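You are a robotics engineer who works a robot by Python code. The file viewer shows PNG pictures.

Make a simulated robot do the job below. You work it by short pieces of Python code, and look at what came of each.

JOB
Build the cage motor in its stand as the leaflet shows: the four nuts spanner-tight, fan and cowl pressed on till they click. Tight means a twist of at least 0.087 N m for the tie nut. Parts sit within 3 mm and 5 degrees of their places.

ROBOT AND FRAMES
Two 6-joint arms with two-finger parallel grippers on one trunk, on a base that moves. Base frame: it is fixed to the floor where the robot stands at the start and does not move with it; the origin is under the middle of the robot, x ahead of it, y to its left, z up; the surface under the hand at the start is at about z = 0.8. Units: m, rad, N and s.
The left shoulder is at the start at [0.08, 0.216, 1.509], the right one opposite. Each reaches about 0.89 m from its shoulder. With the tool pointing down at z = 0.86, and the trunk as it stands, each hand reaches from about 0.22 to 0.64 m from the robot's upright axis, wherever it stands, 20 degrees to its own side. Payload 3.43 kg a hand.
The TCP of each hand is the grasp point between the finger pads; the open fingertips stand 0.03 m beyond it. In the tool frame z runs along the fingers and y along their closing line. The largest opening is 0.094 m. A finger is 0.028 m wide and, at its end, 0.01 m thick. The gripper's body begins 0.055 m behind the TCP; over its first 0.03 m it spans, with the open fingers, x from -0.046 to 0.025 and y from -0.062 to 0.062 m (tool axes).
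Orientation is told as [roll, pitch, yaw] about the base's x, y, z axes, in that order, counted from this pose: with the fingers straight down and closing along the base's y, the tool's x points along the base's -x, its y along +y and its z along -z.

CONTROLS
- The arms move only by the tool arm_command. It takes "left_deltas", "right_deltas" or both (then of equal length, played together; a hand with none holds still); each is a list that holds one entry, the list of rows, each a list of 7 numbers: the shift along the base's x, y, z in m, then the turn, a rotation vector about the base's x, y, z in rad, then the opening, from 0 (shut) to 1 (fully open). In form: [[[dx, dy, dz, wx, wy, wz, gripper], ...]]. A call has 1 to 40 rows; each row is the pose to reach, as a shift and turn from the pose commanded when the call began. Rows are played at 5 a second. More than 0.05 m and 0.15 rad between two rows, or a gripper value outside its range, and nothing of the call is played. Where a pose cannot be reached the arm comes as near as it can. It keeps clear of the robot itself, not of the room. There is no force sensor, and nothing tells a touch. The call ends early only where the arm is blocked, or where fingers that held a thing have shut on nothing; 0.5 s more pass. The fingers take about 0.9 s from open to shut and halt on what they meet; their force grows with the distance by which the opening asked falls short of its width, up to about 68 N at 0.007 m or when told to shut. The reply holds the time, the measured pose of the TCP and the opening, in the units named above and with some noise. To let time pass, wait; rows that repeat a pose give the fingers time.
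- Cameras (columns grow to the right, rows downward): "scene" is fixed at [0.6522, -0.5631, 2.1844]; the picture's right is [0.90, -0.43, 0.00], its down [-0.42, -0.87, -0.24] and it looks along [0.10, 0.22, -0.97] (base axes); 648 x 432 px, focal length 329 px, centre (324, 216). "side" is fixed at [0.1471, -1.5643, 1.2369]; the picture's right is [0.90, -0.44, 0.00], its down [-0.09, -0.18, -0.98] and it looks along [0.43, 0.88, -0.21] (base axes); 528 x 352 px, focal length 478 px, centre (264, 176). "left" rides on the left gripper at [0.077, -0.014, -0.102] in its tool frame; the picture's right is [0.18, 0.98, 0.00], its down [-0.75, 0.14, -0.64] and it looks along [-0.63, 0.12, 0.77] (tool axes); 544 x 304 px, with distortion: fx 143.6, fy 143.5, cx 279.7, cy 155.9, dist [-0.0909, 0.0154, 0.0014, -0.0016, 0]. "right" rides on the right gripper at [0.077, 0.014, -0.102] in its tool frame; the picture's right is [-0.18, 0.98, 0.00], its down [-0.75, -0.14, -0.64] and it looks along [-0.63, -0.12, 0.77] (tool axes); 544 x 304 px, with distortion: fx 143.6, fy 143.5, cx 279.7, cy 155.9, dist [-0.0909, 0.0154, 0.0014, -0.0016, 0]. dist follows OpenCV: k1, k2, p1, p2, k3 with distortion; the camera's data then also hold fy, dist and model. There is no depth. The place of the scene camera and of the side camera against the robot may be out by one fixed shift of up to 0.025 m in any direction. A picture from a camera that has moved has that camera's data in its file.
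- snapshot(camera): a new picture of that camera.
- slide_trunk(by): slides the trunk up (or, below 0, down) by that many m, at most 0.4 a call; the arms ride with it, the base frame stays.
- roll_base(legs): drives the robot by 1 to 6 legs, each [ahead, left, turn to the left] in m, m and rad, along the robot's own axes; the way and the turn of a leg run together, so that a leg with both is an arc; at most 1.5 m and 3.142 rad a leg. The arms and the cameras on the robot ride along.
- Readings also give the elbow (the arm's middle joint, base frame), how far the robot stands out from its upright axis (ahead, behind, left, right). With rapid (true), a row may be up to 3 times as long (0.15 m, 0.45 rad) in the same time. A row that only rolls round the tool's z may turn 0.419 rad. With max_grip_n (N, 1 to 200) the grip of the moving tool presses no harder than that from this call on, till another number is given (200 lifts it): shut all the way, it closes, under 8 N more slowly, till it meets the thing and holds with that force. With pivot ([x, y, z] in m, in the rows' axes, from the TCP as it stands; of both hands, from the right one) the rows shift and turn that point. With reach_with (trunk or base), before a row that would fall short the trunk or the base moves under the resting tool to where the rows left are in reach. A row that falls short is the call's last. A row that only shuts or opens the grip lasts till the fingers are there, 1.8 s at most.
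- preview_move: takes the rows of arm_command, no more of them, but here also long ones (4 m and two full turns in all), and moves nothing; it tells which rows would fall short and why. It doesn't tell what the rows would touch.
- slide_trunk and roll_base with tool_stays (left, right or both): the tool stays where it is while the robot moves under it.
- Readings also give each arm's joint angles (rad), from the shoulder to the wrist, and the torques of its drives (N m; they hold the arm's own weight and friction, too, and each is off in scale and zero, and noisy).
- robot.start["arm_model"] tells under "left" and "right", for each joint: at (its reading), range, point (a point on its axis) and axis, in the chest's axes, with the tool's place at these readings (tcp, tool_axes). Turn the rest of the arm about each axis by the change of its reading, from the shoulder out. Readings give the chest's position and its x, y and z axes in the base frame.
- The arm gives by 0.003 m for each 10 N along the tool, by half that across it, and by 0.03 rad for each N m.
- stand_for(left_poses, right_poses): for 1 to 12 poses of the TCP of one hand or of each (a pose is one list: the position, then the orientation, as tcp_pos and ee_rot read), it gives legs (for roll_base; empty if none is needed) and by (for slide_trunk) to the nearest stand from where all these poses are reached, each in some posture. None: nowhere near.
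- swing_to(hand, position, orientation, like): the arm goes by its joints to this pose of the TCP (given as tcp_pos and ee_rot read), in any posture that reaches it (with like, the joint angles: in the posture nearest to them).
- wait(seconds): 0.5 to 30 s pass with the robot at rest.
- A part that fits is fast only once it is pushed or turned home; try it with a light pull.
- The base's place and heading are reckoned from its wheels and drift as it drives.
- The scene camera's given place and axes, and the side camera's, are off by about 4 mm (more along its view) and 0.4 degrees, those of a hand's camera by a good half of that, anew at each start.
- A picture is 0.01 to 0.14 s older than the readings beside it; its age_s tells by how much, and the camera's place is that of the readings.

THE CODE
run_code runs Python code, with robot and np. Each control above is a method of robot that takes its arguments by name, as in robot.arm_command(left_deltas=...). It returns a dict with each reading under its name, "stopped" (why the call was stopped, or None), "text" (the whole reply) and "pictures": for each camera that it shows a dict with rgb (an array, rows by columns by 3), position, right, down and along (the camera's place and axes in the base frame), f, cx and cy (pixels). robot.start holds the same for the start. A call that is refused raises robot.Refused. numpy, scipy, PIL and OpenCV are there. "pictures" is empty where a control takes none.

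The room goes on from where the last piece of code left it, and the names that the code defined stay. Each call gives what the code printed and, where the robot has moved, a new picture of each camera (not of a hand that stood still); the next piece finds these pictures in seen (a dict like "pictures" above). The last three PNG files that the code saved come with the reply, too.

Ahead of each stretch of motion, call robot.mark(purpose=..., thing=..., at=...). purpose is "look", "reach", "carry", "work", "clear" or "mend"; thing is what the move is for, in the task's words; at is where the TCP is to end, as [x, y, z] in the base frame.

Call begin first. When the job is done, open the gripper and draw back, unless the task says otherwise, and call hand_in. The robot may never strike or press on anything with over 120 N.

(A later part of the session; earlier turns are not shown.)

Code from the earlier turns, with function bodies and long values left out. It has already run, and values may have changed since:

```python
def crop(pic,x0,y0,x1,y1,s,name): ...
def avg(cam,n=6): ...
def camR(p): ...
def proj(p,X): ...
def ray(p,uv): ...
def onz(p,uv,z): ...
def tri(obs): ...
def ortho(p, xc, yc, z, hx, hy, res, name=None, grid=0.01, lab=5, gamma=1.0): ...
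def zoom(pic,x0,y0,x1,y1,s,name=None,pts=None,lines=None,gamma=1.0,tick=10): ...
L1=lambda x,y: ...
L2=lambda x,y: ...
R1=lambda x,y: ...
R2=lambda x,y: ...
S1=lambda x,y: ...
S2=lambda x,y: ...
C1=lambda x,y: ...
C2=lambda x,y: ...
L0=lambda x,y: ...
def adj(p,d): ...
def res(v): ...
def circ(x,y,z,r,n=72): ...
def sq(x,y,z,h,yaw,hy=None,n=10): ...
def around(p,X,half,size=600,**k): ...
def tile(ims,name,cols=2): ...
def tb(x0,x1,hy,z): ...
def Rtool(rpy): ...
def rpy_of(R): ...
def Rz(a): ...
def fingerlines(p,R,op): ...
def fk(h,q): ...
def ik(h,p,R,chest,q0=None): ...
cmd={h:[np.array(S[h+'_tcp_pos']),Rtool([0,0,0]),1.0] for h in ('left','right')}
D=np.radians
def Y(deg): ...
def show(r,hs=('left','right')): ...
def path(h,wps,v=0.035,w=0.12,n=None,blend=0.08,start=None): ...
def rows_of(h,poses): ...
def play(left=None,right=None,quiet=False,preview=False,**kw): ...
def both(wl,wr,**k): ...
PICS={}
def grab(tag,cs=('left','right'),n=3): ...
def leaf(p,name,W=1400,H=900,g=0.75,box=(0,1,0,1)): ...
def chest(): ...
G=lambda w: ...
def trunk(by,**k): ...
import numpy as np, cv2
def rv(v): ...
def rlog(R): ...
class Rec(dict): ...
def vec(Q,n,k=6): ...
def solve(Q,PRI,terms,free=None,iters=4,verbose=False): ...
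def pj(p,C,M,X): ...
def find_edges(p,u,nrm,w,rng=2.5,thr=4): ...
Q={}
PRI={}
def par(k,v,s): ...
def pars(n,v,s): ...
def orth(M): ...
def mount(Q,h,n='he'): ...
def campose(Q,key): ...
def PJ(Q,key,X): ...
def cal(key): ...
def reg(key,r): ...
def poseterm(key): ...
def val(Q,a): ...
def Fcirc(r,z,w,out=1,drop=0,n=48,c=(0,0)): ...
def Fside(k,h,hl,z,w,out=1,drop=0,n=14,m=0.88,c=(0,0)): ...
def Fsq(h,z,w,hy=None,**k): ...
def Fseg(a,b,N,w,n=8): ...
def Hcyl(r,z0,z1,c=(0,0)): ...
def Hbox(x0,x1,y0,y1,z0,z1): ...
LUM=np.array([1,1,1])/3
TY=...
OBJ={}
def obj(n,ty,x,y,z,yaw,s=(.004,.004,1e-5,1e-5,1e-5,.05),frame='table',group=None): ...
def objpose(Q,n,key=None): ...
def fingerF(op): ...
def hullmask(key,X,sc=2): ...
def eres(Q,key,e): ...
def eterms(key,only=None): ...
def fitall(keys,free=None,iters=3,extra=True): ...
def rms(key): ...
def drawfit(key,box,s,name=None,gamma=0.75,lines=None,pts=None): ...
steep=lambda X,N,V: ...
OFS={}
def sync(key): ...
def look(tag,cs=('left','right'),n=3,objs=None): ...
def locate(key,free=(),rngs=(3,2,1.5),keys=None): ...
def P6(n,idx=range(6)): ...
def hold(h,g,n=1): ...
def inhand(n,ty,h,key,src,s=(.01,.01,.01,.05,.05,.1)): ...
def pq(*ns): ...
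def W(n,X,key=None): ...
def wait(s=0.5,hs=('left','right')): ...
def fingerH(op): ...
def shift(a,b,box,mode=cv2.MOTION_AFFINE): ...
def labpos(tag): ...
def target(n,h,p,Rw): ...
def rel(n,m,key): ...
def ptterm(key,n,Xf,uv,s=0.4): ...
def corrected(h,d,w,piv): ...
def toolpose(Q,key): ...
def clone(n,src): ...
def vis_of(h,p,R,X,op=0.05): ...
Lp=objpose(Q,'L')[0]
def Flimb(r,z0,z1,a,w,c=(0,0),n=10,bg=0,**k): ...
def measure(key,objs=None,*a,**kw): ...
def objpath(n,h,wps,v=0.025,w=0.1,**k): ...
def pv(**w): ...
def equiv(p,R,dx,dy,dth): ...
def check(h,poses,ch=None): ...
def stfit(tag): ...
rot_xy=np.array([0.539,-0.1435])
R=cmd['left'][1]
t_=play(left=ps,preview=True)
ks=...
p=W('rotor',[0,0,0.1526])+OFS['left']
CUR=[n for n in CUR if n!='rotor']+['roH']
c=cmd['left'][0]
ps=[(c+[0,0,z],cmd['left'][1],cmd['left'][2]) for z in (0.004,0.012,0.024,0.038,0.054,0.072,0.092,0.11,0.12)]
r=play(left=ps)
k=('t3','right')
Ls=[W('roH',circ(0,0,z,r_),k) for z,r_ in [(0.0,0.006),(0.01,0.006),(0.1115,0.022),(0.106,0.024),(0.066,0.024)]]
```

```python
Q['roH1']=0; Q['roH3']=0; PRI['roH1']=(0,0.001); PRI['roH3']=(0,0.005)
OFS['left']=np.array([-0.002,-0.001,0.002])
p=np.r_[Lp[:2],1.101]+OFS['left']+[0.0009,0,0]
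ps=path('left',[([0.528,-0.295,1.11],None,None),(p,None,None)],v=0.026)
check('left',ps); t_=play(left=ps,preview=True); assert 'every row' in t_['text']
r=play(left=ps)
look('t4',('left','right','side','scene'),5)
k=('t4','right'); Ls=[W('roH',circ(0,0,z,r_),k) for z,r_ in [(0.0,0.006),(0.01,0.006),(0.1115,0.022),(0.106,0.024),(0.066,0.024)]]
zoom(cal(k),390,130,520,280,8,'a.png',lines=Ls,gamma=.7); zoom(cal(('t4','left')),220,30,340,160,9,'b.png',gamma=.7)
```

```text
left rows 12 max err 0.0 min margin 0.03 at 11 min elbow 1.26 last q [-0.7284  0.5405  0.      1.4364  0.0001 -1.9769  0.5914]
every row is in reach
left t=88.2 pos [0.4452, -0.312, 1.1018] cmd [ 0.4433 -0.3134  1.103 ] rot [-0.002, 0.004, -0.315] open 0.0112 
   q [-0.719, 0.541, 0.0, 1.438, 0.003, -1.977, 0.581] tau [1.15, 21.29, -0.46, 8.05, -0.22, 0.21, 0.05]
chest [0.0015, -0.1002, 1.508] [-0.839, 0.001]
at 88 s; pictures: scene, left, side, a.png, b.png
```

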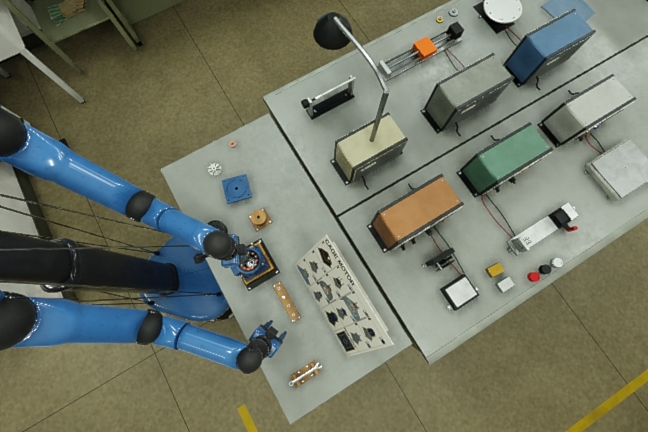

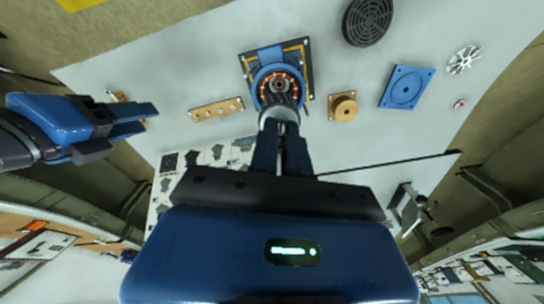

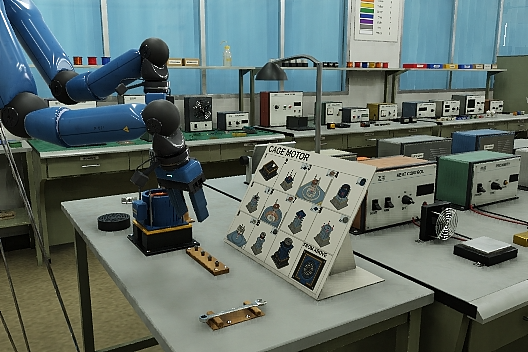

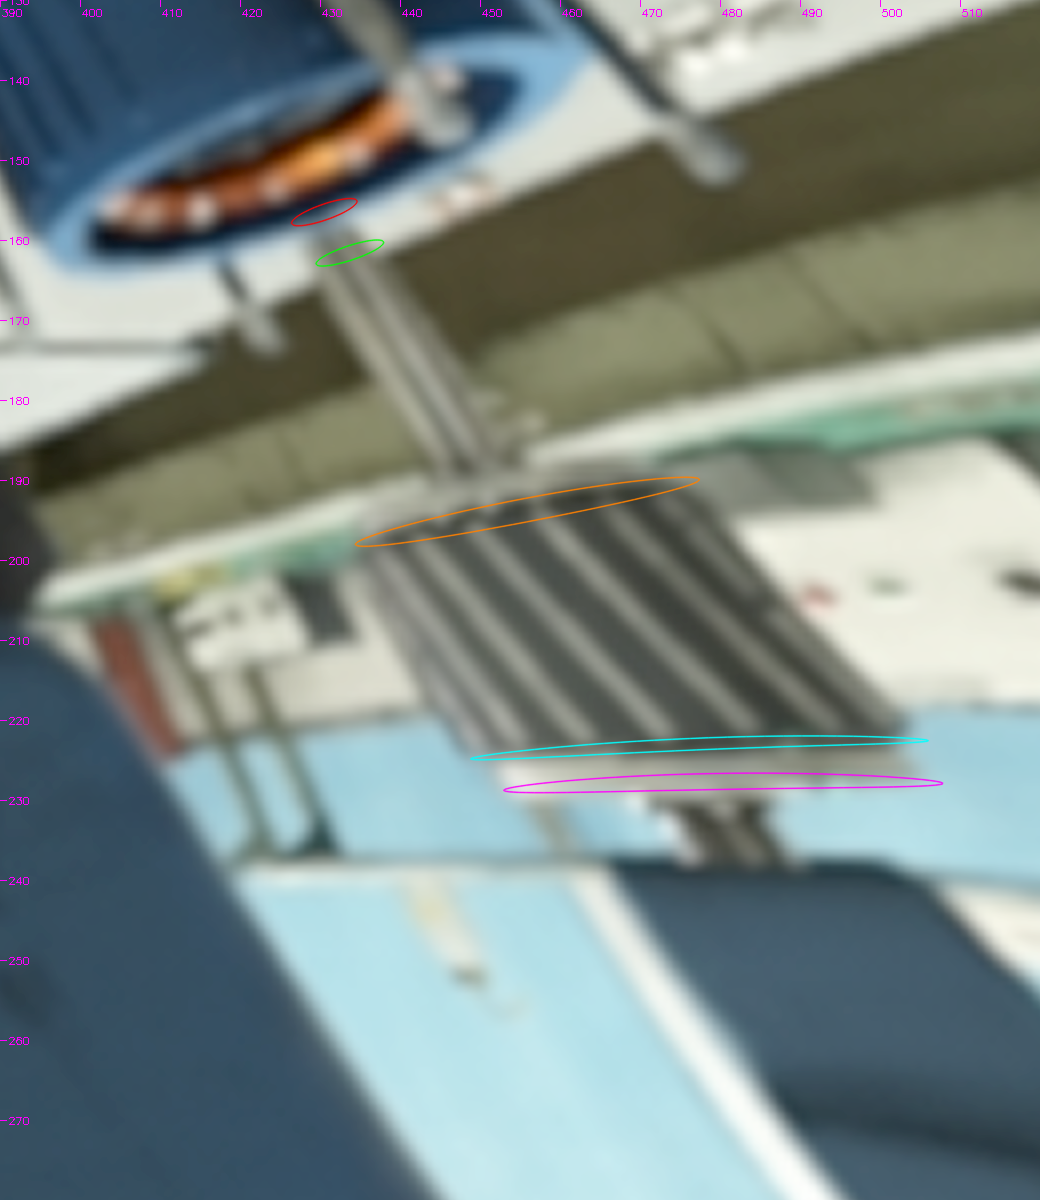

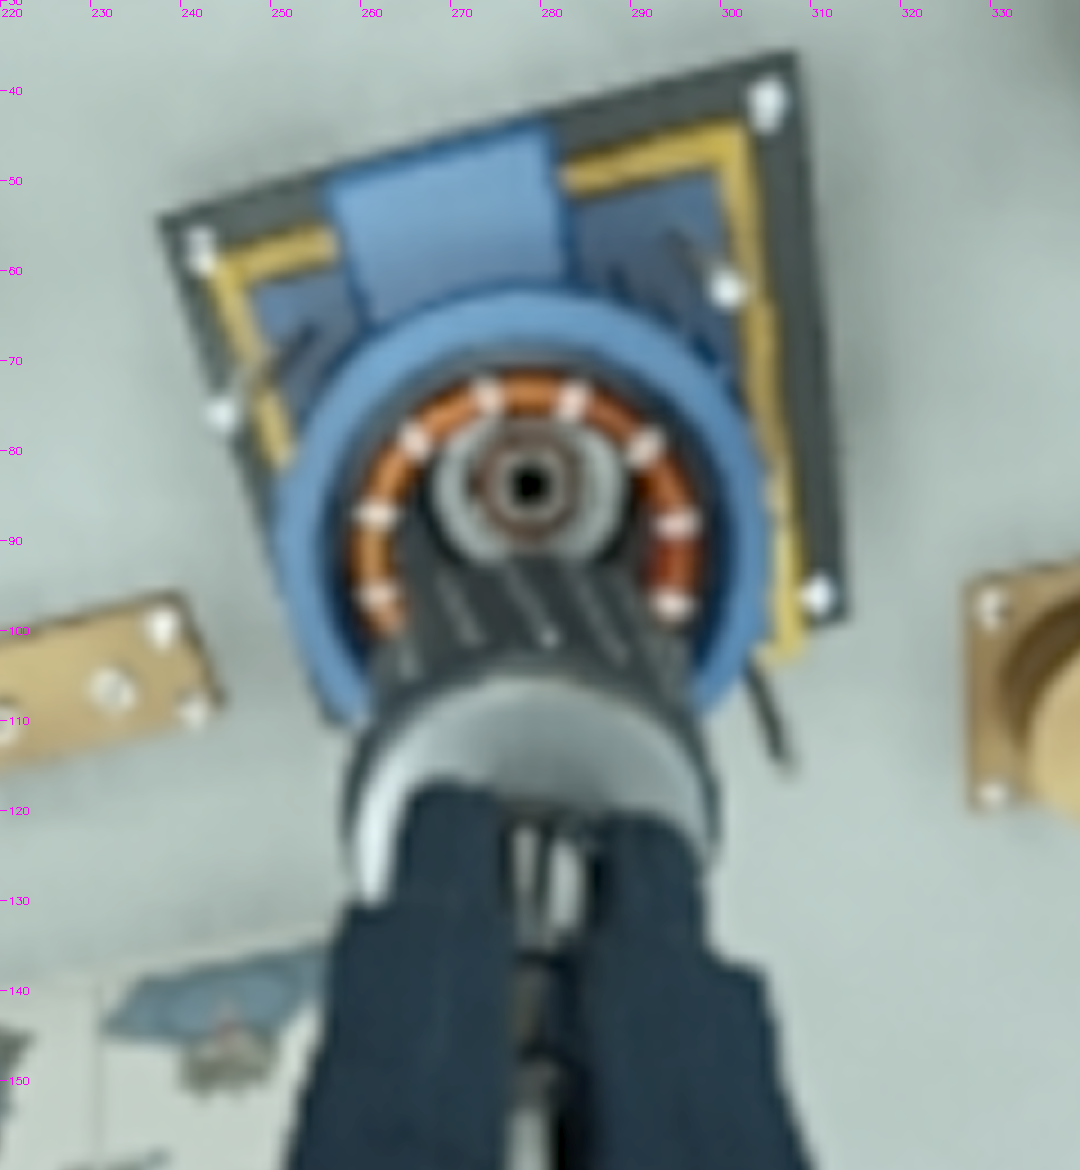

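```python
TY['rotorH']=dict(F=[Fcirc('rer','rez',-LUM,n=48),Fcirc('rc',0.1065,LUM,n=48,drop=None)],limbs=[dict(r='rc',z0=0.069,z1=0.103,w=None,n=16),dict(r='rsh',z0=0.012,z1=0.05,w=-LUM,n=18,cond=lambda X,N,V:V[:,2]/np.linalg.norm(V,axis=1)<0.6)],H=TY['rotor']['H'],selfH=[])
for F in TY['rotorH']['F']: F['cond']=steep
OBJ['roH']['ty']='rotorH'
for i,s_ in enumerate((.002,.001,.0005,.005,.015,1e-5)): PRI['roH'+str(i)]=(Q['roH'+str(i)],s_)
for t in('t3','t4'):
    PICS[t,'left']['skip']=['L']; PICS[t,'right']['skip']=['L']
locate(None,P6('roH')+P6('S',(0,1,2))+['rer','rez','rc','rsh']+['bias_rotorH_%s_h'%i for i in (0,1,'l0','l1')],keys=[('t3','left'),('t4','left'),('t4','right'),('t1','left')],rngs=(2.5,1.5)); pq('roH','S','rer','rez','rc','rsh')
def rofit(tag):
    k=(tag,'left'); sync(k); a,Ra=objpose(Q,'roH',k); d=a-Lp; w=np.cross([0,0,1],Ra[:,2]); print('tip d mm',d*1000,'tilt deg',np.degrees(w)); return a,d,w
a,d,w=rofit('t4')
tile([drawfit(('t4','right'),(400,130,520,250),6),drawfit(('t3','left'),(245,80,315,150),10)],'a.png')
ortho(cal(('t4','left')),Lp[0],Lp[1],Lp[2]+0.0176,0.03,0.03,0.0001,'b.png',grid=0)
```

```text
('t3', 'left') {'stand': (10, 0.14), 'standb': (26, 0.15), 'ts': (76, 0.14), 'nb': (18, 0.1), 'rh': (19, 0.25), 'b2': (44, 0.88), 'S': (185, 0.23), 'roH': (42, 0.22)}
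('t4', 'left') {'stand': (4, 0.36), 'standb': (33, 0.29), 'ts': (54, 0.11), 'cowl': (33, 0.16), 'nb': (19, 0.35), 'rh': (19, 0.35), 'b2': (31, 0.77), 'S': (110, 0.38), 'roH': (41, 0.27)}
('t4', 'right') {'standb': (31, 0.43), 'cowl': (31, 0.13), 'nb': (16, 0.36), 'S': (129, 0.44), 'roH': (65, 0.45), 'fing': (33, 0.26)}
('t1', 'left') {'stand': (14, 0.12), 'standb': (23, 0.16), 'ts': (77, 0.15), 'nb': (6, 0.19), 'rh': (19, 0.31), 'b2': (56, 0.62), 'S': (151, 0.36)}

 roH [-0.0009  0.     -0.1531 -0.0004  0.0065  0.3177] yaw 18.20 +- [0.0002 0.0004 0.0005 0.0035 0.003  0.    ] 
 S [-0.0002 -0.0003  0.0104  0.0028  0.0011  3.1503] yaw 180.50 +- [0.0001 0.0001 0.0002 0.0017 0.0021 0.    ] rer 0.0221 +-0.0003; rez 0.1100 +-0.0007; rc 0.0244 +-0.0003; rsh 0.0063 +-0.0004; 
('t4', 'left') tool [ 0.4445 -0.3117  1.102 ] [ -0.1557   0.0583 -18.1539] cmd-actual mm [-1.1509 -1.7164  1.0322] deg [ 0.1299 -0.1038  0.1538]
tip d mm [-1.0543  0.6696 98.1321] tilt deg [-0.0345  0.4638  0.    ]
at 88 s; pictures: a.png, b.png
```

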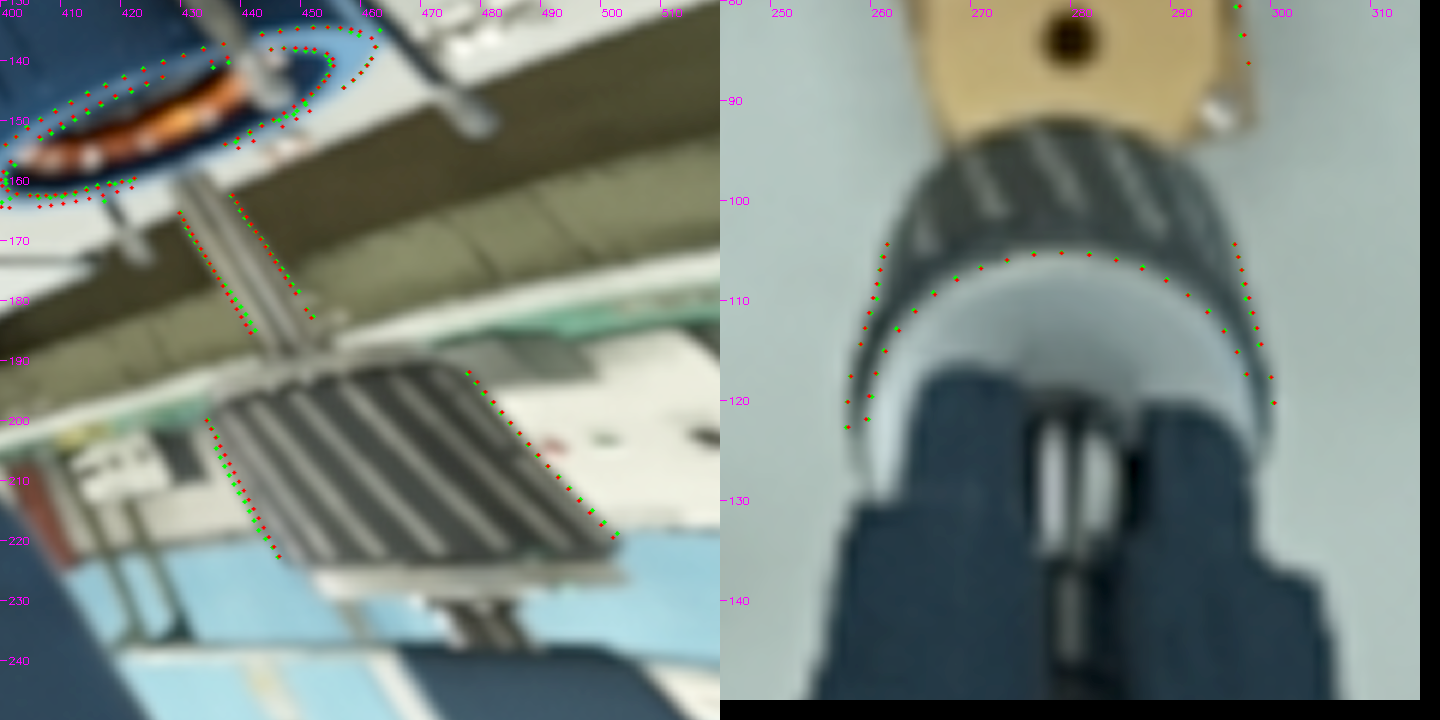

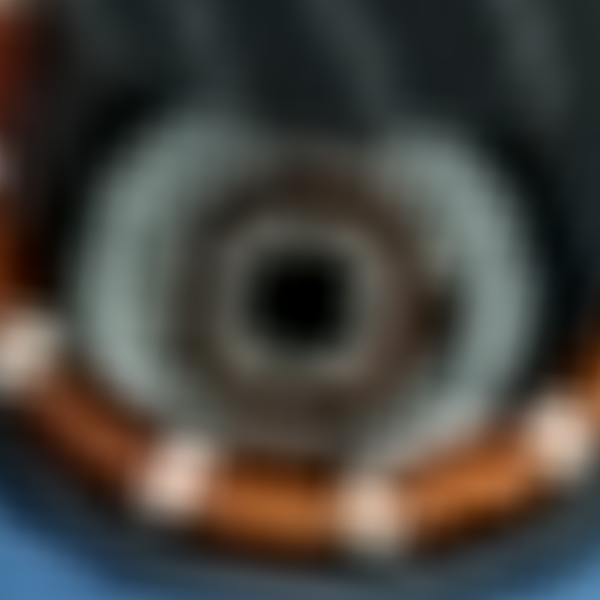

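```python
p,R=corrected('left',d-[0,0,0.018],w*0.8,a)
ps=path('left',[(p+[0,0,0.06],R,None),(p,None,None)],v=0.015)
r=play(left=ps)
def rolook(tag):
    look(tag,('left','right'),3)
    for h in cmd: PICS[tag,h]['skip']=['L']
    PICS[tag,'right']['skip']+=[('roH',4),('roH',5)]
    PICS[tag,'left']['skip']+=[('roH',1),('roH',2),('roH',3)]
    locate(None,keys=[(tag,'left'),(tag,'right')],rngs=(2.5,1.5)); return rofit(tag)
a,d,w=rolook('t5')
tile([drawfit(('t5','right'),(380,110,500,230),6),drawfit(('t5','left'),(220,40,340,160),6)],'a.png')
```

```text
left t=90.3 pos [0.4444, -0.3114, 1.021] cmd [ 0.4434 -0.3141  1.0229] rot [0.003, -0.002, -0.315] open 0.0112 
   q [-0.721, 0.496, 0.0, 1.255, -0.005, -1.749, 0.581] tau [0.84, 20.45, -0.71, 8.63, -0.29, 0.26, 0.16]
chest [0.0016, -0.1003, 1.508] [-0.839, 0.001]
('t5', 'left') {'stand': (7, 0.36), 'standb': (33, 0.22), 'ts': (60, 0.13), 'cowl': (27, 0.24), 'nb': (20, 0.42), 'rh': (19, 0.24), 'b2': (51, 0.7), 'S': (119, 0.42), 'roH': (21, 0.33)}
('t5', 'right') {'standb': (31, 0.41), 'cowl': (31, 0.12), 'nb': (16, 0.35), 'S': (89, 0.41), 'roH': (29, 0.6), 'fing': (33, 0.26)}
('t5', 'left') tool [ 0.4449 -0.3112  1.021 ] [  0.196   -0.2328 -18.1553] cmd-actual mm [-1.5    -2.9355  1.8876] deg [-0.087  -0.0889  0.1546]
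tip d mm [ 0.3896  1.7959 17.1458] tilt deg [ 0.209   0.0776 -0.    ]
at 90 s; pictures: scene, left, side, a.png
```

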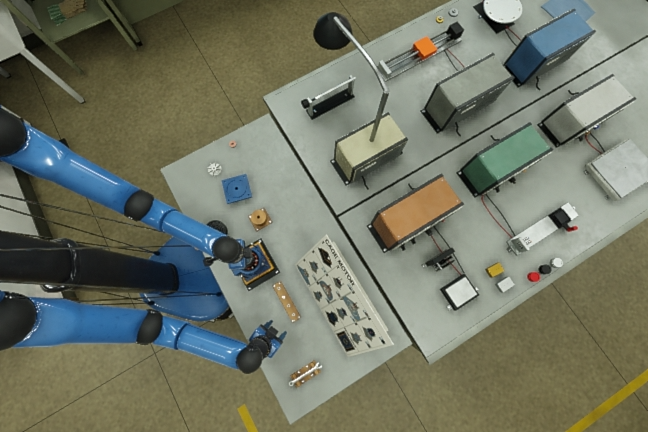

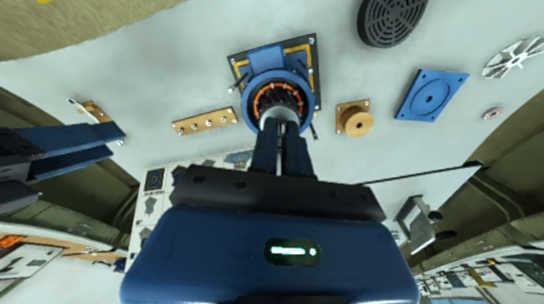

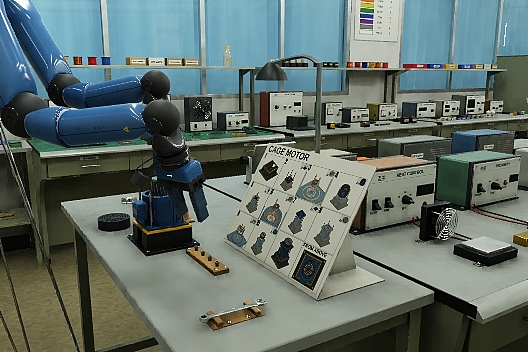

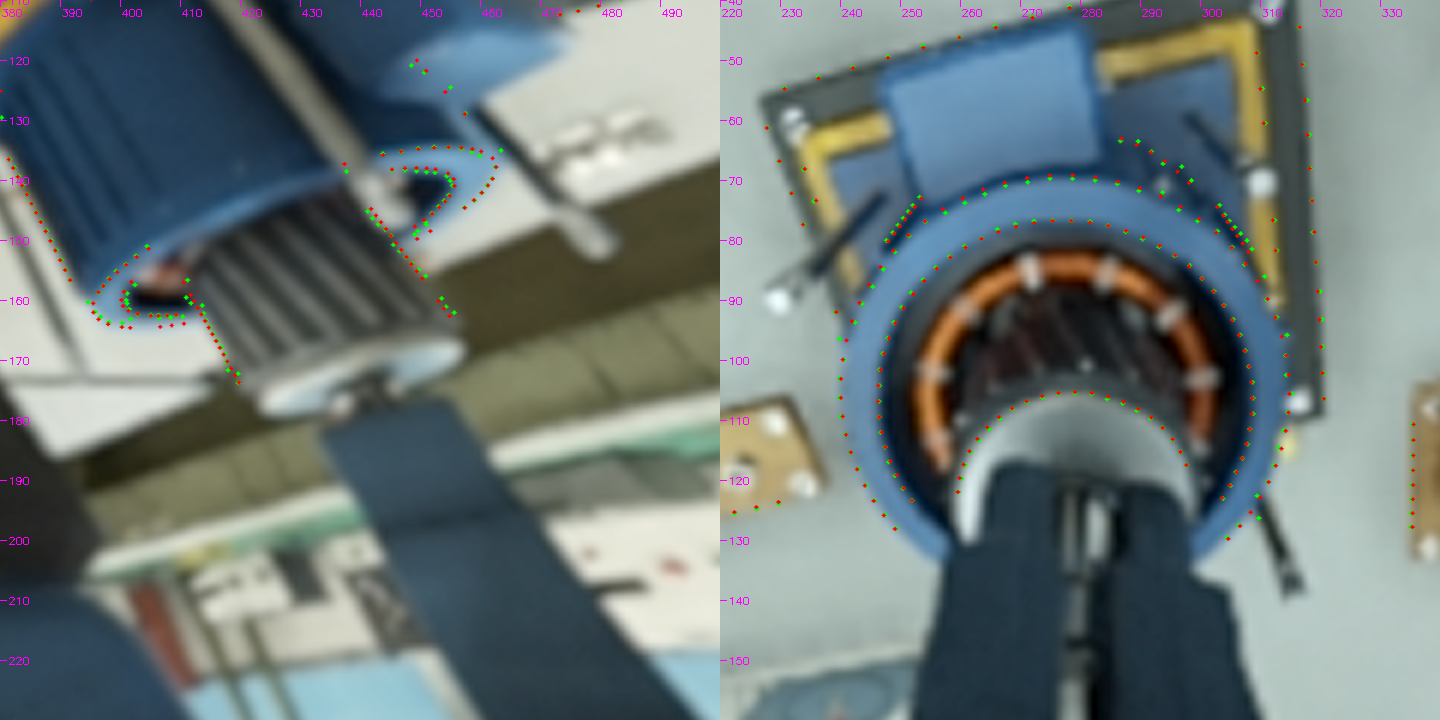

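```python
c=cmd['left'][0]+[-0.0004,-0.0017,0]; R=cmd['left'][1]; g=cmd['left'][2]
r=play(left=[(c+[0,0,-z],R,g) for z in (0.0005,0.002,0.004,0.0065,0.009)])
a,d,w=rolook('t6')
```

```text
left t=91.6 pos [0.4443, -0.3147, 1.0118] cmd [ 0.443  -0.3158  1.0139] rot [0.005, 0.002, -0.316] open 0.0112 
   q [-0.723, 0.506, 0.0, 1.21, -0.003, -1.719, 0.585] tau [1.48, 22.05, -0.61, 8.94, -0.38, 0.44, 0.11]
chest [0.0014, -0.1003, 1.508] [-0.839, 0.001]
('t6', 'left') {'stand': (6, 0.15), 'standb': (33, 0.3), 'ts': (60, 0.14), 'cowl': (27, 0.26), 'nb': (21, 0.3), 'rh': (20, 0.15), 'b2': (53, 0.68), 'S': (122, 0.52), 'roH': (21, 0.26)}
('t6', 'right') {'standb': (31, 0.39), 'cowl': (31, 0.13), 'nb': (16, 0.28), 'S': (86, 0.32), 'roH': (28, 0.46), 'fing': (33, 0.28)}
('t6', 'left') tool [ 0.4448 -0.3137  1.0116] [  0.2855   0.0791 -18.1812] cmd-actual mm [-1.8221 -2.0851  2.3204] deg [-0.269  -0.3576  0.1804]
tip d mm [-0.4051 -0.2671  7.7177] tilt deg [ 0.3914  0.3459 -0.    ]
at 92 s; pictures: scene, left, side
```

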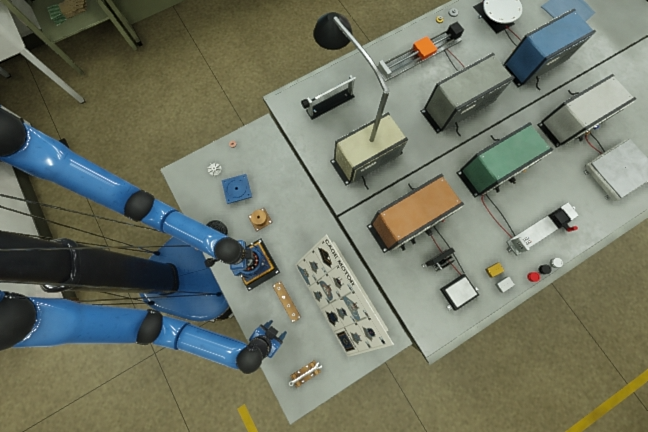

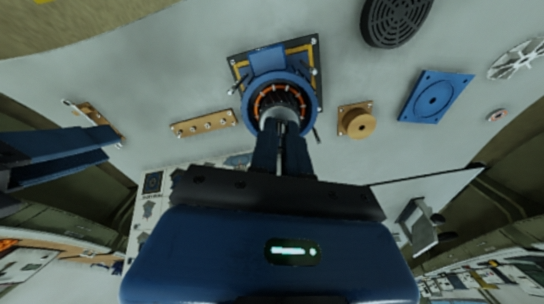

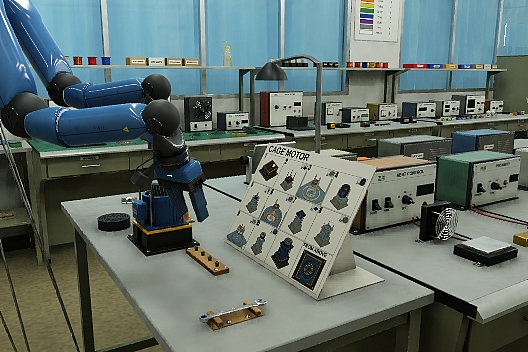

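```python
p,R=corrected('left',np.array([0,0,0.018]),w*0.6,a)
r=play(left=path('left',[(p,R,None)],v=0.005))
a,d,w=rolook('t7')
if OFS['left'][2]>-0.001:
    p=cmd['left'][0]+[-0.5*d[0],-0.5*d[1],-(d[2]+0.0385)]
    r=play(left=path('left',[(p,None,None)],v=0.006))
    a,d,w=rolook('t8')
    tile([drawfit(('t8','right'),(380,110,500,230),6),drawfit(('t8','left'),(220,60,340,180),6)],'a.png')
```

```text
left t=93.1 pos [0.4437, -0.3138, 0.9947] cmd [ 0.4425 -0.3152  0.9959] rot [0.004, -0.001, -0.315] open 0.0112 
   q [-0.724, 0.501, 0.0, 1.164, -0.003, -1.663, 0.585] tau [1.44, 21.81, -0.47, 9.82, -0.37, 0.47, 0.1]
chest [0.0016, -0.1003, 1.508] [-0.839, 0.001]
('t7', 'left') {'stand': (5, 0.08), 'standb': (30, 0.29), 'ts': (60, 0.1), 'cowl': (26, 0.2), 'nb': (18, 0.29), 'rh': (19, 0.34), 'b2': (51, 0.57), 'S': (114, 0.46), 'roH': (21, 0.2)}
('t7', 'right') {'standb': (31, 0.36), 'cowl': (31, 0.11), 'nb': (16, 0.29), 'S': (86, 0.42), 'roH': (22, 0.43), 'fing': (33, 0.28)}
('t7', 'left') tool [ 0.4448 -0.3132  0.9942] [  0.1862  -0.0945 -18.1777] cmd-actual mm [-2.3213 -1.9596  1.6875] deg [-0.3558 -0.4306  0.1774]
tip d mm [-0.1028 -0.162  -9.6481] tilt deg [ 0.2428  0.212  -0.    ]
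left t=94.7 pos [0.4441, -0.313, 0.9658] cmd [ 0.4425 -0.3151  0.967 ] rot [0.004, -0.01, -0.316] open 0.0112 
   q [-0.726, 0.503, 0.0, 1.072, -0.009, -1.567, 0.588] tau [1.61, 21.45, -0.18, 8.62, -0.24, 0.58, 0.03]
chest [0.0016, -0.1003, 1.508] [-0.839, 0.001]
('t8', 'left') {'stand': (5, 0.27), 'standb': (24, 0.32), 'ts': (60, 0.14), 'cowl': (24, 0.22), 'nb': (16, 0.31), 'rh': (20, 0.37), 'b2': (44, 0.67), 'S': (112, 0.52), 'roH': (21, 1.75)}
('t8', 'right') {'standb': (31, 0.37), 'cowl': (31, 0.1), 'nb': (14, 0.24), 'S': (92, 0.38), 'roH': (19, 0.57), 'fing': (33, 0.26)}
('t8', 'left') tool [ 0.4438 -0.3132  0.9657] [  0.2142  -0.5603 -18.1772] cmd-actual mm [-1.3309 -1.916   1.3045] deg [-0.2378  0.0209  0.1758]
tip d mm [  0.1642  -0.4419 -38.1168] tilt deg [ 0.1241 -0.2393  0.    ]
at 95 s; pictures: scene, left, side, a.png
```

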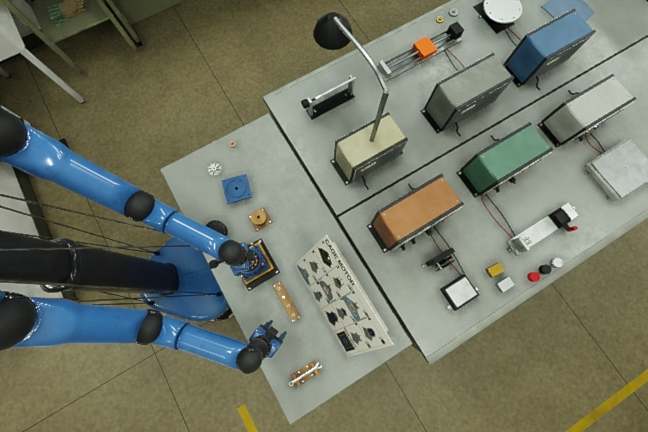

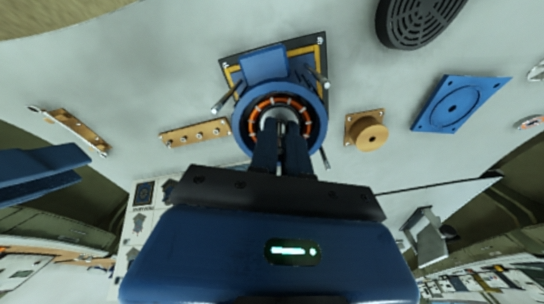

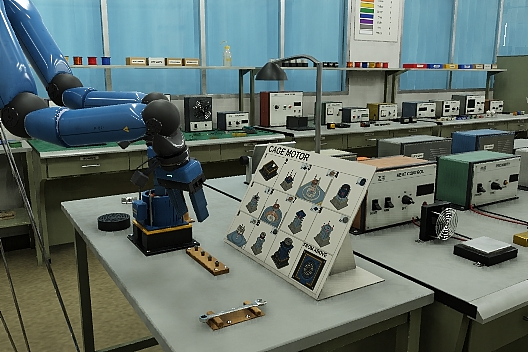

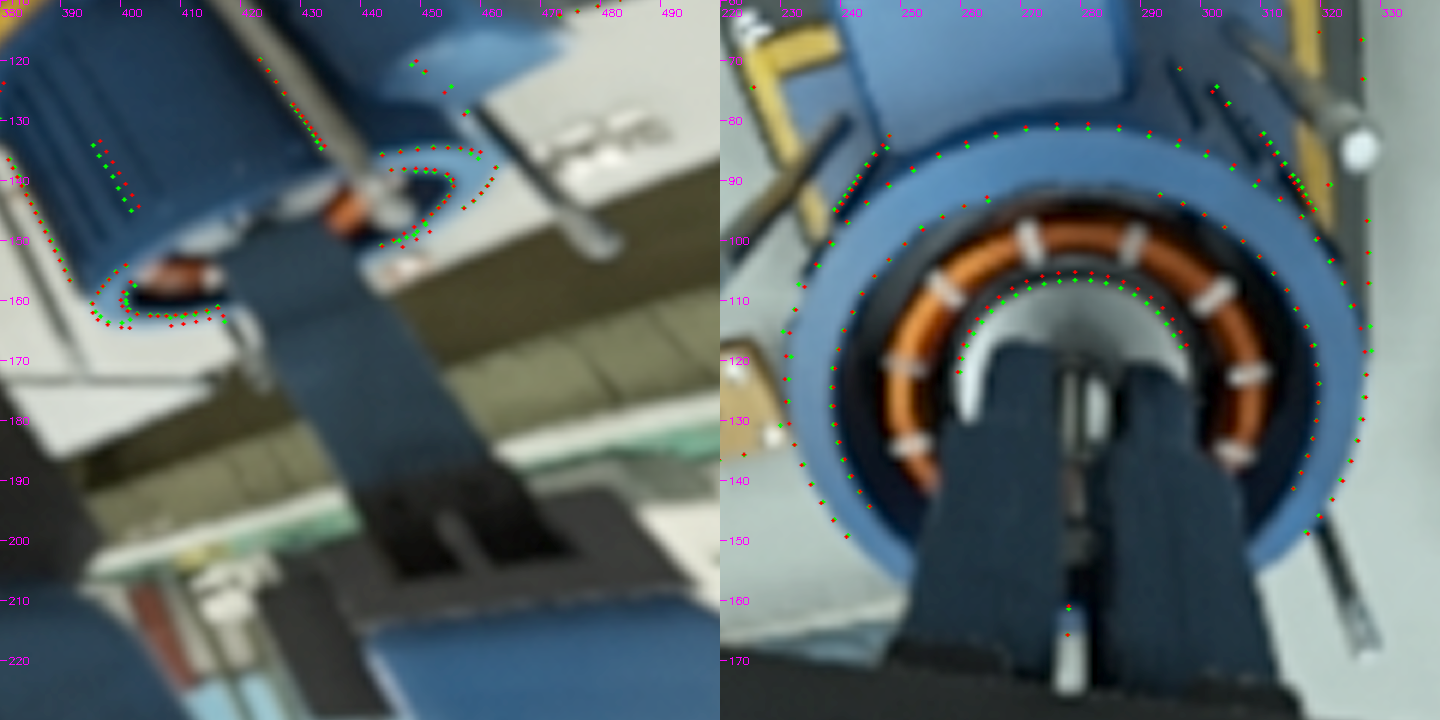

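```python
c=cmd['left'][0]; R=cmd['left'][1]
r=play(left=[(c+[0,0,-z],R,g) for z in (0.002,0.004)])
a,d,w=rolook('t9')
tile([zoom(cal((t,'left')),240,85,320,180,7,gamma=.7) for t in ('t7','t8','t9')],'a.png',3)
```

```text
left t=95.3 pos [0.4438, -0.3128, 0.9658] cmd [ 0.4425 -0.3151  0.963 ] rot [0.002, -0.012, -0.317] open 0.0112 
   q [-0.726, 0.501, 0.0, 1.07, -0.009, -1.564, 0.588] tau [0.01, 16.93, -0.32, 5.62, -0.22, 0.45, 0.14]
chest [0.0002, -0.0988, 1.5082] [-0.839, 0.001]
('t9', 'left') {'stand': (6, 0.24), 'standb': (24, 0.22), 'ts': (60, 0.13), 'cowl': (24, 0.3), 'nb': (17, 0.31), 'rh': (20, 0.34), 'b2': (41, 0.67), 'S': (111, 0.5), 'roH': (21, 1.75)}
('t9', 'right') {'standb': (31, 0.39), 'cowl': (32, 0.13), 'nb': (16, 0.25), 'S': (92, 0.44), 'roH': (19, 0.58), 'fing': (33, 0.25)}
('t9', 'left') tool [ 0.4437 -0.3129  0.9657] [  0.1168  -0.72   -18.1611] cmd-actual mm [-1.2022 -2.2444 -2.6796] deg [-0.0956  0.1424  0.1604]
tip d mm [  0.3598  -0.4936 -38.1311] tilt deg [-0.0182 -0.3607  0.    ]
at 95 s; pictures: scene, side, a.png
```

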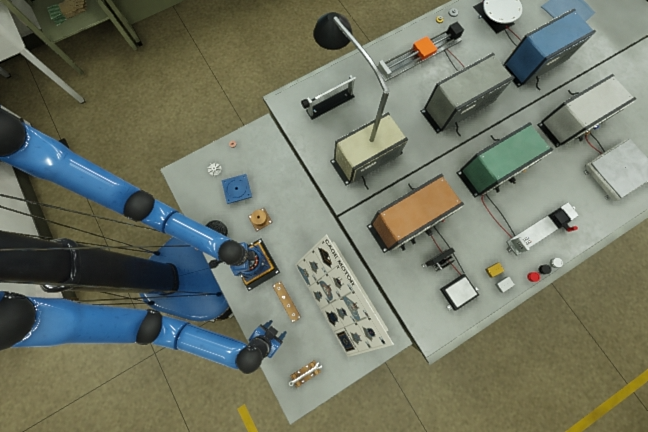

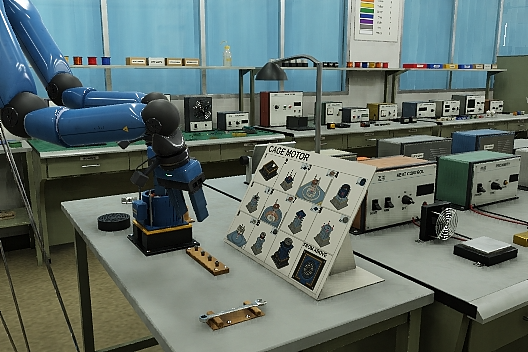

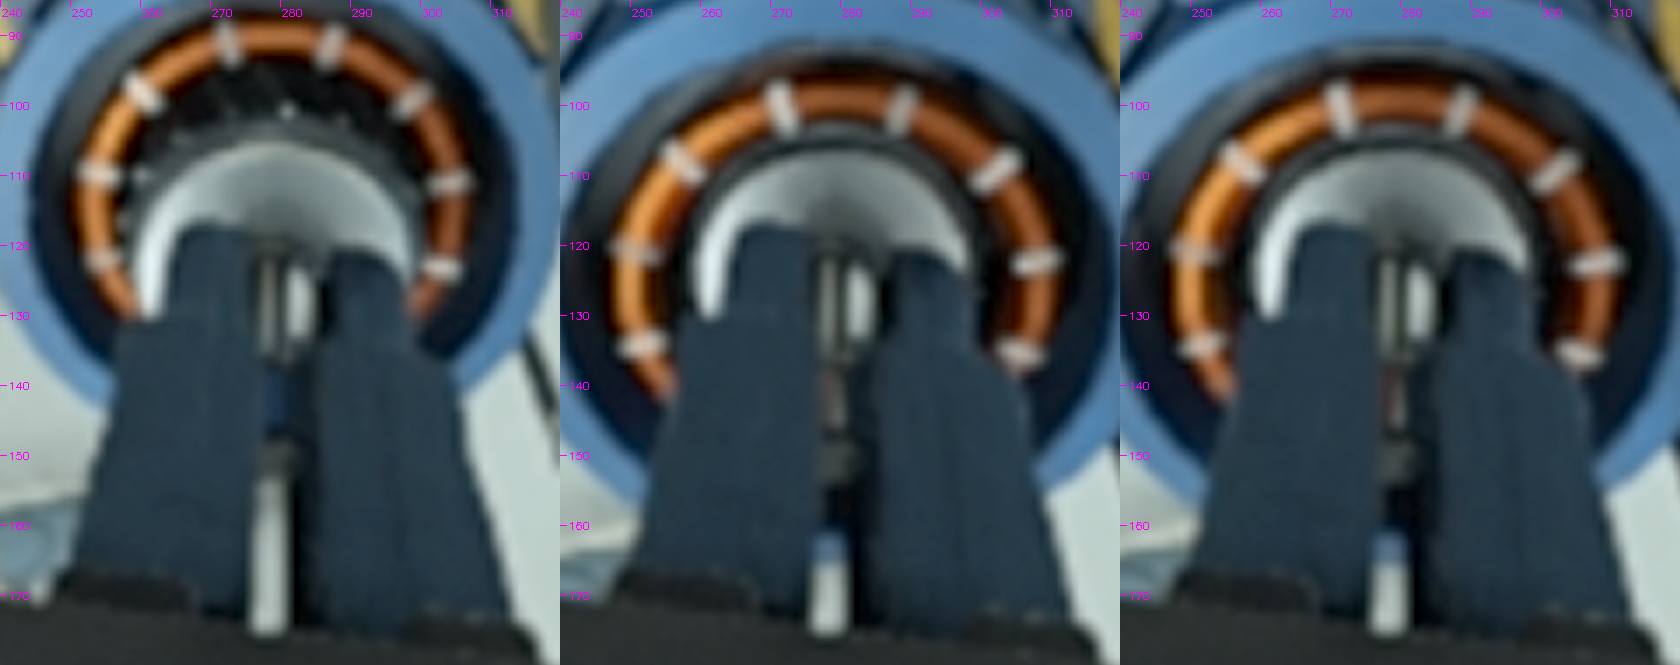

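```python
obj('Ro','rotor',0,0,-0.0381,0,s=(.0005,.0005,1e-5,.015,.015,1e-5),frame='L'); OBJ['Ro']['layer']=4
TY['shaft']=dict(F=[Fcirc('rst','rtz',None,n=16)],limbs=TY['rotor']['limbs'][1:],H=[Hcyl(.006,0.11,.16)],selfH=[]); OBJ['Ro']['ty']='shaft'; TY['shaft']['F'][0]['cond']=steep
TY['shaft']['limbs']=[dict(r='rsh',z0=0.128,z1=0.140,w=None,n=8),dict(r='rst',z0=0.147,z1=0.156,w=None,n=6)]
CUR=[n for n in CUR if n!='roH']+['Ro']
robot.mark(purpose='clear',thing='rotor',at=[0.444,-0.312,1.02])
c=cmd['left'][0]+[0,0,0.003]
r=play(left=[(c,R,G(0.021))]*3,quiet=True); print(r['left_opening'])
assert r['left_opening']>0.016
b=objpose(Q,'b2')[0]; OFS['left']=np.array([-0.001,-0.001,0.001])
robot.mark(purpose='reach',thing='bearing',at=[0.563,0.239,0.836])
ps=path('left',[(c+[0,0,0.075],Y(-18),G(0.024)),(c+[0.02,0.12,0.07],None,G(0.035)),(b+[-0.005,-0.02,0.12],None,G(0.046)),(b+OFS['left']+[0,0,0.058],None,None)],v=0.038)
check('left',ps); r=play(left=ps)
look('d1',('left','right','scene')); k=('d1','left'); PICS[k]['skip']=['L','Ro','S']; locate(k,P6('b2',(0,1))); sync(k); pq('b2')
drawfit(k,(60,0,380,190),4,'a.png'); zoom(cal(('d1','right')),390,110,490,190,10,'b.png',gamma=.7,lines=[W('Ro',circ(0,0,z,r_)) for z,r_ in [(0.1585,0.0045),(0.143,0.006)]])
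```

```text
0.0212
left rows 21 max err 0.0 min margin 0.11 at 6 min elbow 0.92 last q [ 0.4802  0.3764  0.      0.9245 -0.0001 -1.3009 -0.6171]
left t=100.9 pos [0.5611, 0.2402, 0.8573] cmd [0.5623 0.2377 0.8594] rot [0.0, -0.001, -0.318] open 0.0453 
   q [0.485, 0.386, 0.0, 0.906, 0.002, -1.292, -0.627] tau [0.31, 14.4, -0.12, 5.88, -0.4, 0.13, 0.1]
chest [0.0003, -0.0989, 1.508] [-0.839, 0.001]
('d1', 'left') {'ts': (56, 0.26), 'rh': (16, 0.57), 'b2': (72, 0.18), 'fing': (35, 0.29)}
('d1', 'left') tool [0.5611 0.2397 0.8572] [ -0.0513  -0.046  -18.2857] cmd-actual mm [ 1.1856 -2.051   2.2401] deg [0.0631 0.0277 0.2857]

 b2 [ 0.5628  0.2385  0.     -0.     -0.     -0.    ] yaw -0.00 +- [0.0002 0.0003 0.     0.     0.     0.    ]
at 101 s; pictures: scene, left, side, a.png, b.png
```

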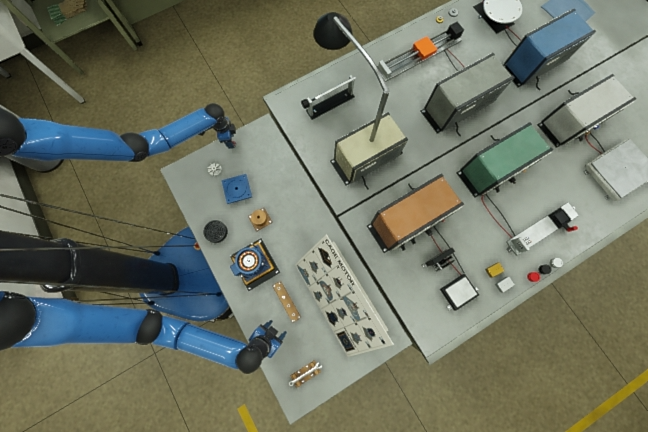

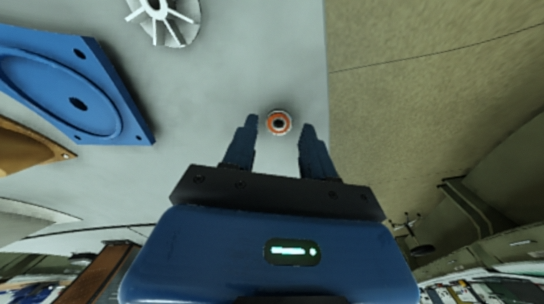

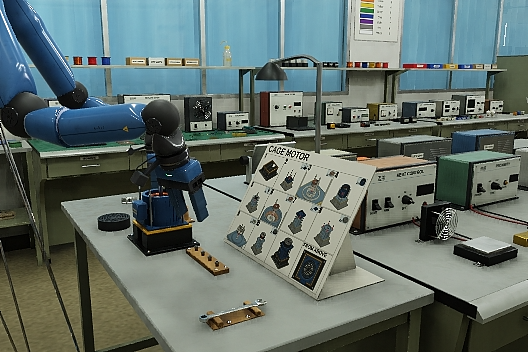

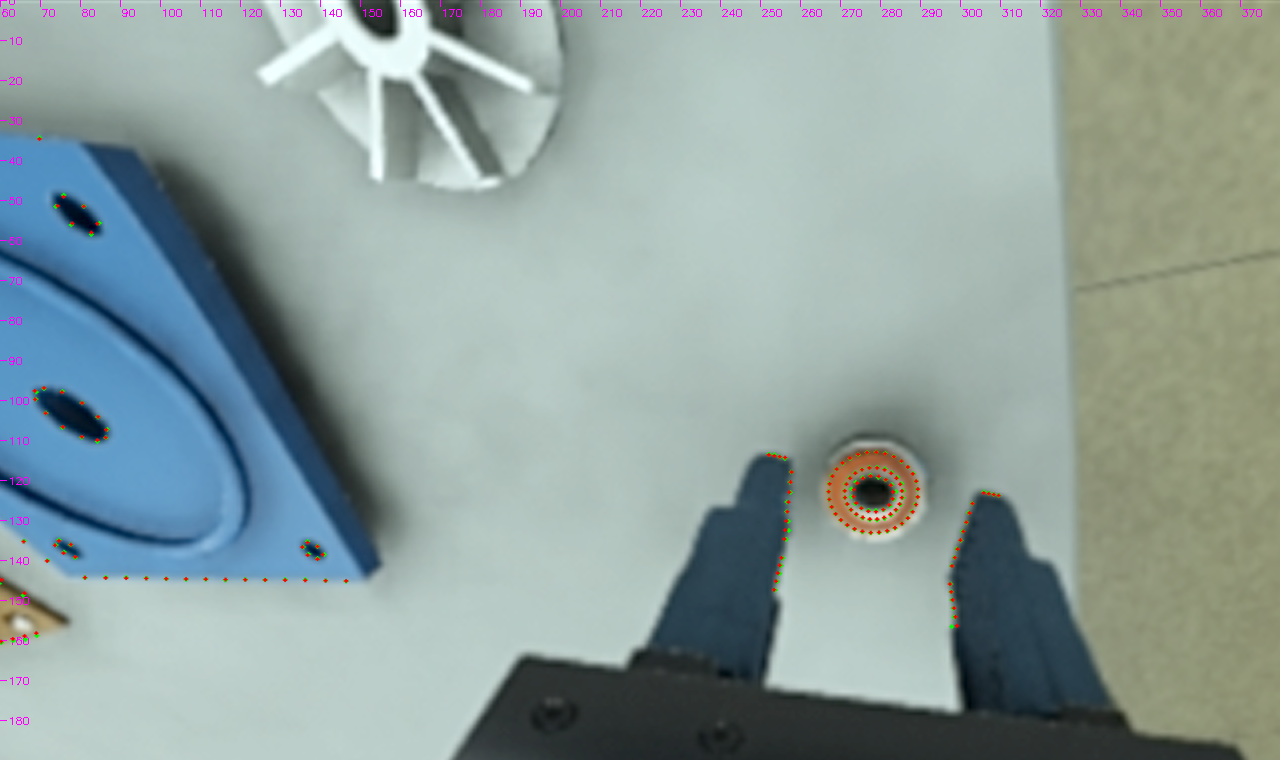

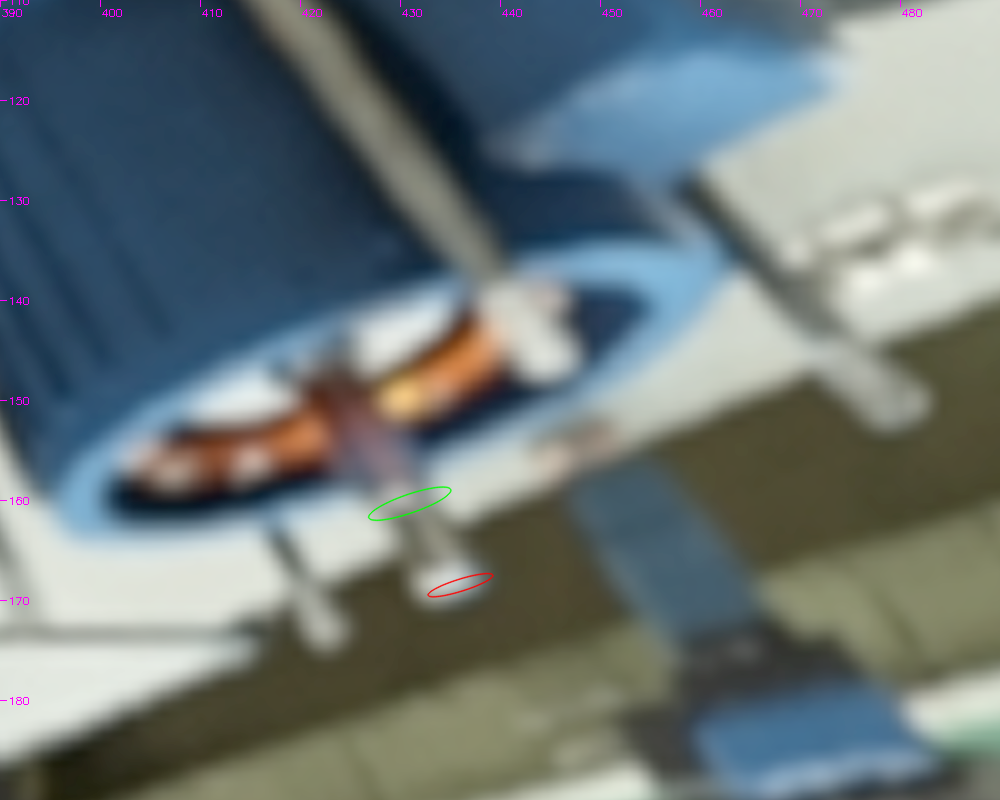

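```python
b=objpose(Q,'b2')[0]
ps=path('left',[(b+OFS['left']+[0,0,0.0345],None,G(0.040))],v=0.008)
r=play(left=ps+[(ps[-1][0],ps[-1][1],G(0.028))])
look('d2',('left',)); k=('d2','left'); PICS[k]['skip']=['L','Ro','S','b2']; locate(k); sync(k)
inhand('b2H','bear','left',k,'b2',s=(.003,.003,.0005,.01,.01,1e-5)); CUR=[n for n in CUR if n!='b2']+['b2H']; PICS[k]['objs']=CUR; locate(k,P6('b2H')); pq('b2H')
assert 0.029<r['left_opening']<0.034
robot.mark(purpose='carry',thing='bearing',at=[0.444,-0.312,0.965])
p=np.r_[Lp[:2],1.052]+[-0.0012,-0.002,0.0015]; c=cmd['left'][0]
ps=path('left',[(c+[-0.005,-0.02,0.08],None,None),(p+[0.035,0.15,-0.01],None,None),(p,None,None)],v=0.038)
check('left',ps); r=play(left=ps)
look('d3',('left','right'),4)
PICS['d3','left']['skip']=['L']+[('Ro',i) for i in range(1,5)]; PICS['d3','right']['skip']=['L','b2H',('Ro',1),('Ro',2)]
locate(None,P6('b2H')+P6('Ro'),keys=[('d3','left'),('d3','right')],rngs=(2.5,1.5)); k=('d3','left'); sync(k); pq('b2H','Ro'); print((W('Ro',[0,0,0.1585])-Lp)*1000); rel('b2H','L',k)
tile([drawfit(('d3','right'),(400,130,470,200),10),drawfit(k,(245,80,315,150),10)],'a.png')
```

```text
left t=103.3 pos [0.5643, 0.2383, 0.8359] cmd [0.564  0.2365 0.8372] rot [-0.001, 0.002, -0.317] open 0.0307 
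   q [0.48, 0.449, 0.0, 0.73, 0.0, -1.178, -0.62] tau [0.4, 15.51, -0.74, 5.69, -0.33, 0.17, 0.04]
chest [0.0005, -0.0989, 1.508] [-0.839, 0.001]
('d2', 'left') {'ts': (48, 0.22), 'rh': (12, 0.47)}
('d2', 'left') tool [0.5646 0.239  0.8358] [ -0.0455   0.0975 -18.2751] cmd-actual mm [-0.5893 -2.5548  1.3873] deg [ 0.0129 -0.1068  0.2751]
('d2', 'left') {'ts': (48, 0.22), 'rh': (12, 0.47), 'b2H': (61, 0.24)}

 b2H [-0.0015  0.     -0.0348  0.0018 -0.0075  0.319 ] yaw 18.28 +- [0.0003 0.0001 0.0004 0.0096 0.009  0.    ] 
left rows 20 max err 0.0 min margin 0.079 at 14 min elbow 0.86 last q [-0.7297  0.5101  0.      1.3287  0.0001 -1.8389  0.5928]
left t=107.7 pos [0.4438, -0.3141, 1.0529] cmd [ 0.4432 -0.3144  1.0535] rot [0.0, 0.002, -0.317] open 0.0307 
   q [-0.721, 0.515, 0.0, 1.321, 0.002, -1.836, 0.581] tau [1.65, 16.63, -0.36, 7.02, -0.2, 0.24, 0.0]
chest [0.0004, -0.0993, 1.508] [-0.839, 0.001]
('d3', 'left') {'stand': (6, 0.34), 'standb': (33, 0.47), 'ts': (56, 0.11), 'cowl': (30, 0.09), 'nb': (19, 0.24), 'rh': (19, 0.19), 'S': (110, 0.39), 'Ro': (6, 0.27), 'b2H': (58, 0.38)}
('d3', 'right') {'standb': (31, 0.42), 'cowl': (32, 0.13), 'nb': (15, 0.2), 'S': (116, 0.5), 'Ro': (6, 0.91), 'fing': (33, 0.22)}
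('d3', 'left') tool [ 0.445  -0.313   1.0526] [ -0.0673   0.0696 -18.2592] cmd-actual mm [-1.7202 -1.3293  0.9287] deg [ 0.0423 -0.0871  0.2592]

 b2H [-0.0012  0.0001 -0.0352 -0.0007 -0.0012  0.319 ] yaw 18.28 +- [0.0003 0.0002 0.0005 0.0096 0.0091 0.    ] 
 Ro [ 0.     -0.     -0.0381  0.0027  0.0084 -0.    ] yaw -0.00 +- [0.0005 0.0005 0.     0.0042 0.0036 0.    ] 
[  1.3905  -0.3141 120.3939]
b2H vs L d(mm, base axes) [ -0.61  -0.26 166.64] rot deg [-0.1   0.03 -5.15]
at 108 s; pictures: scene, left, side, a.png
```

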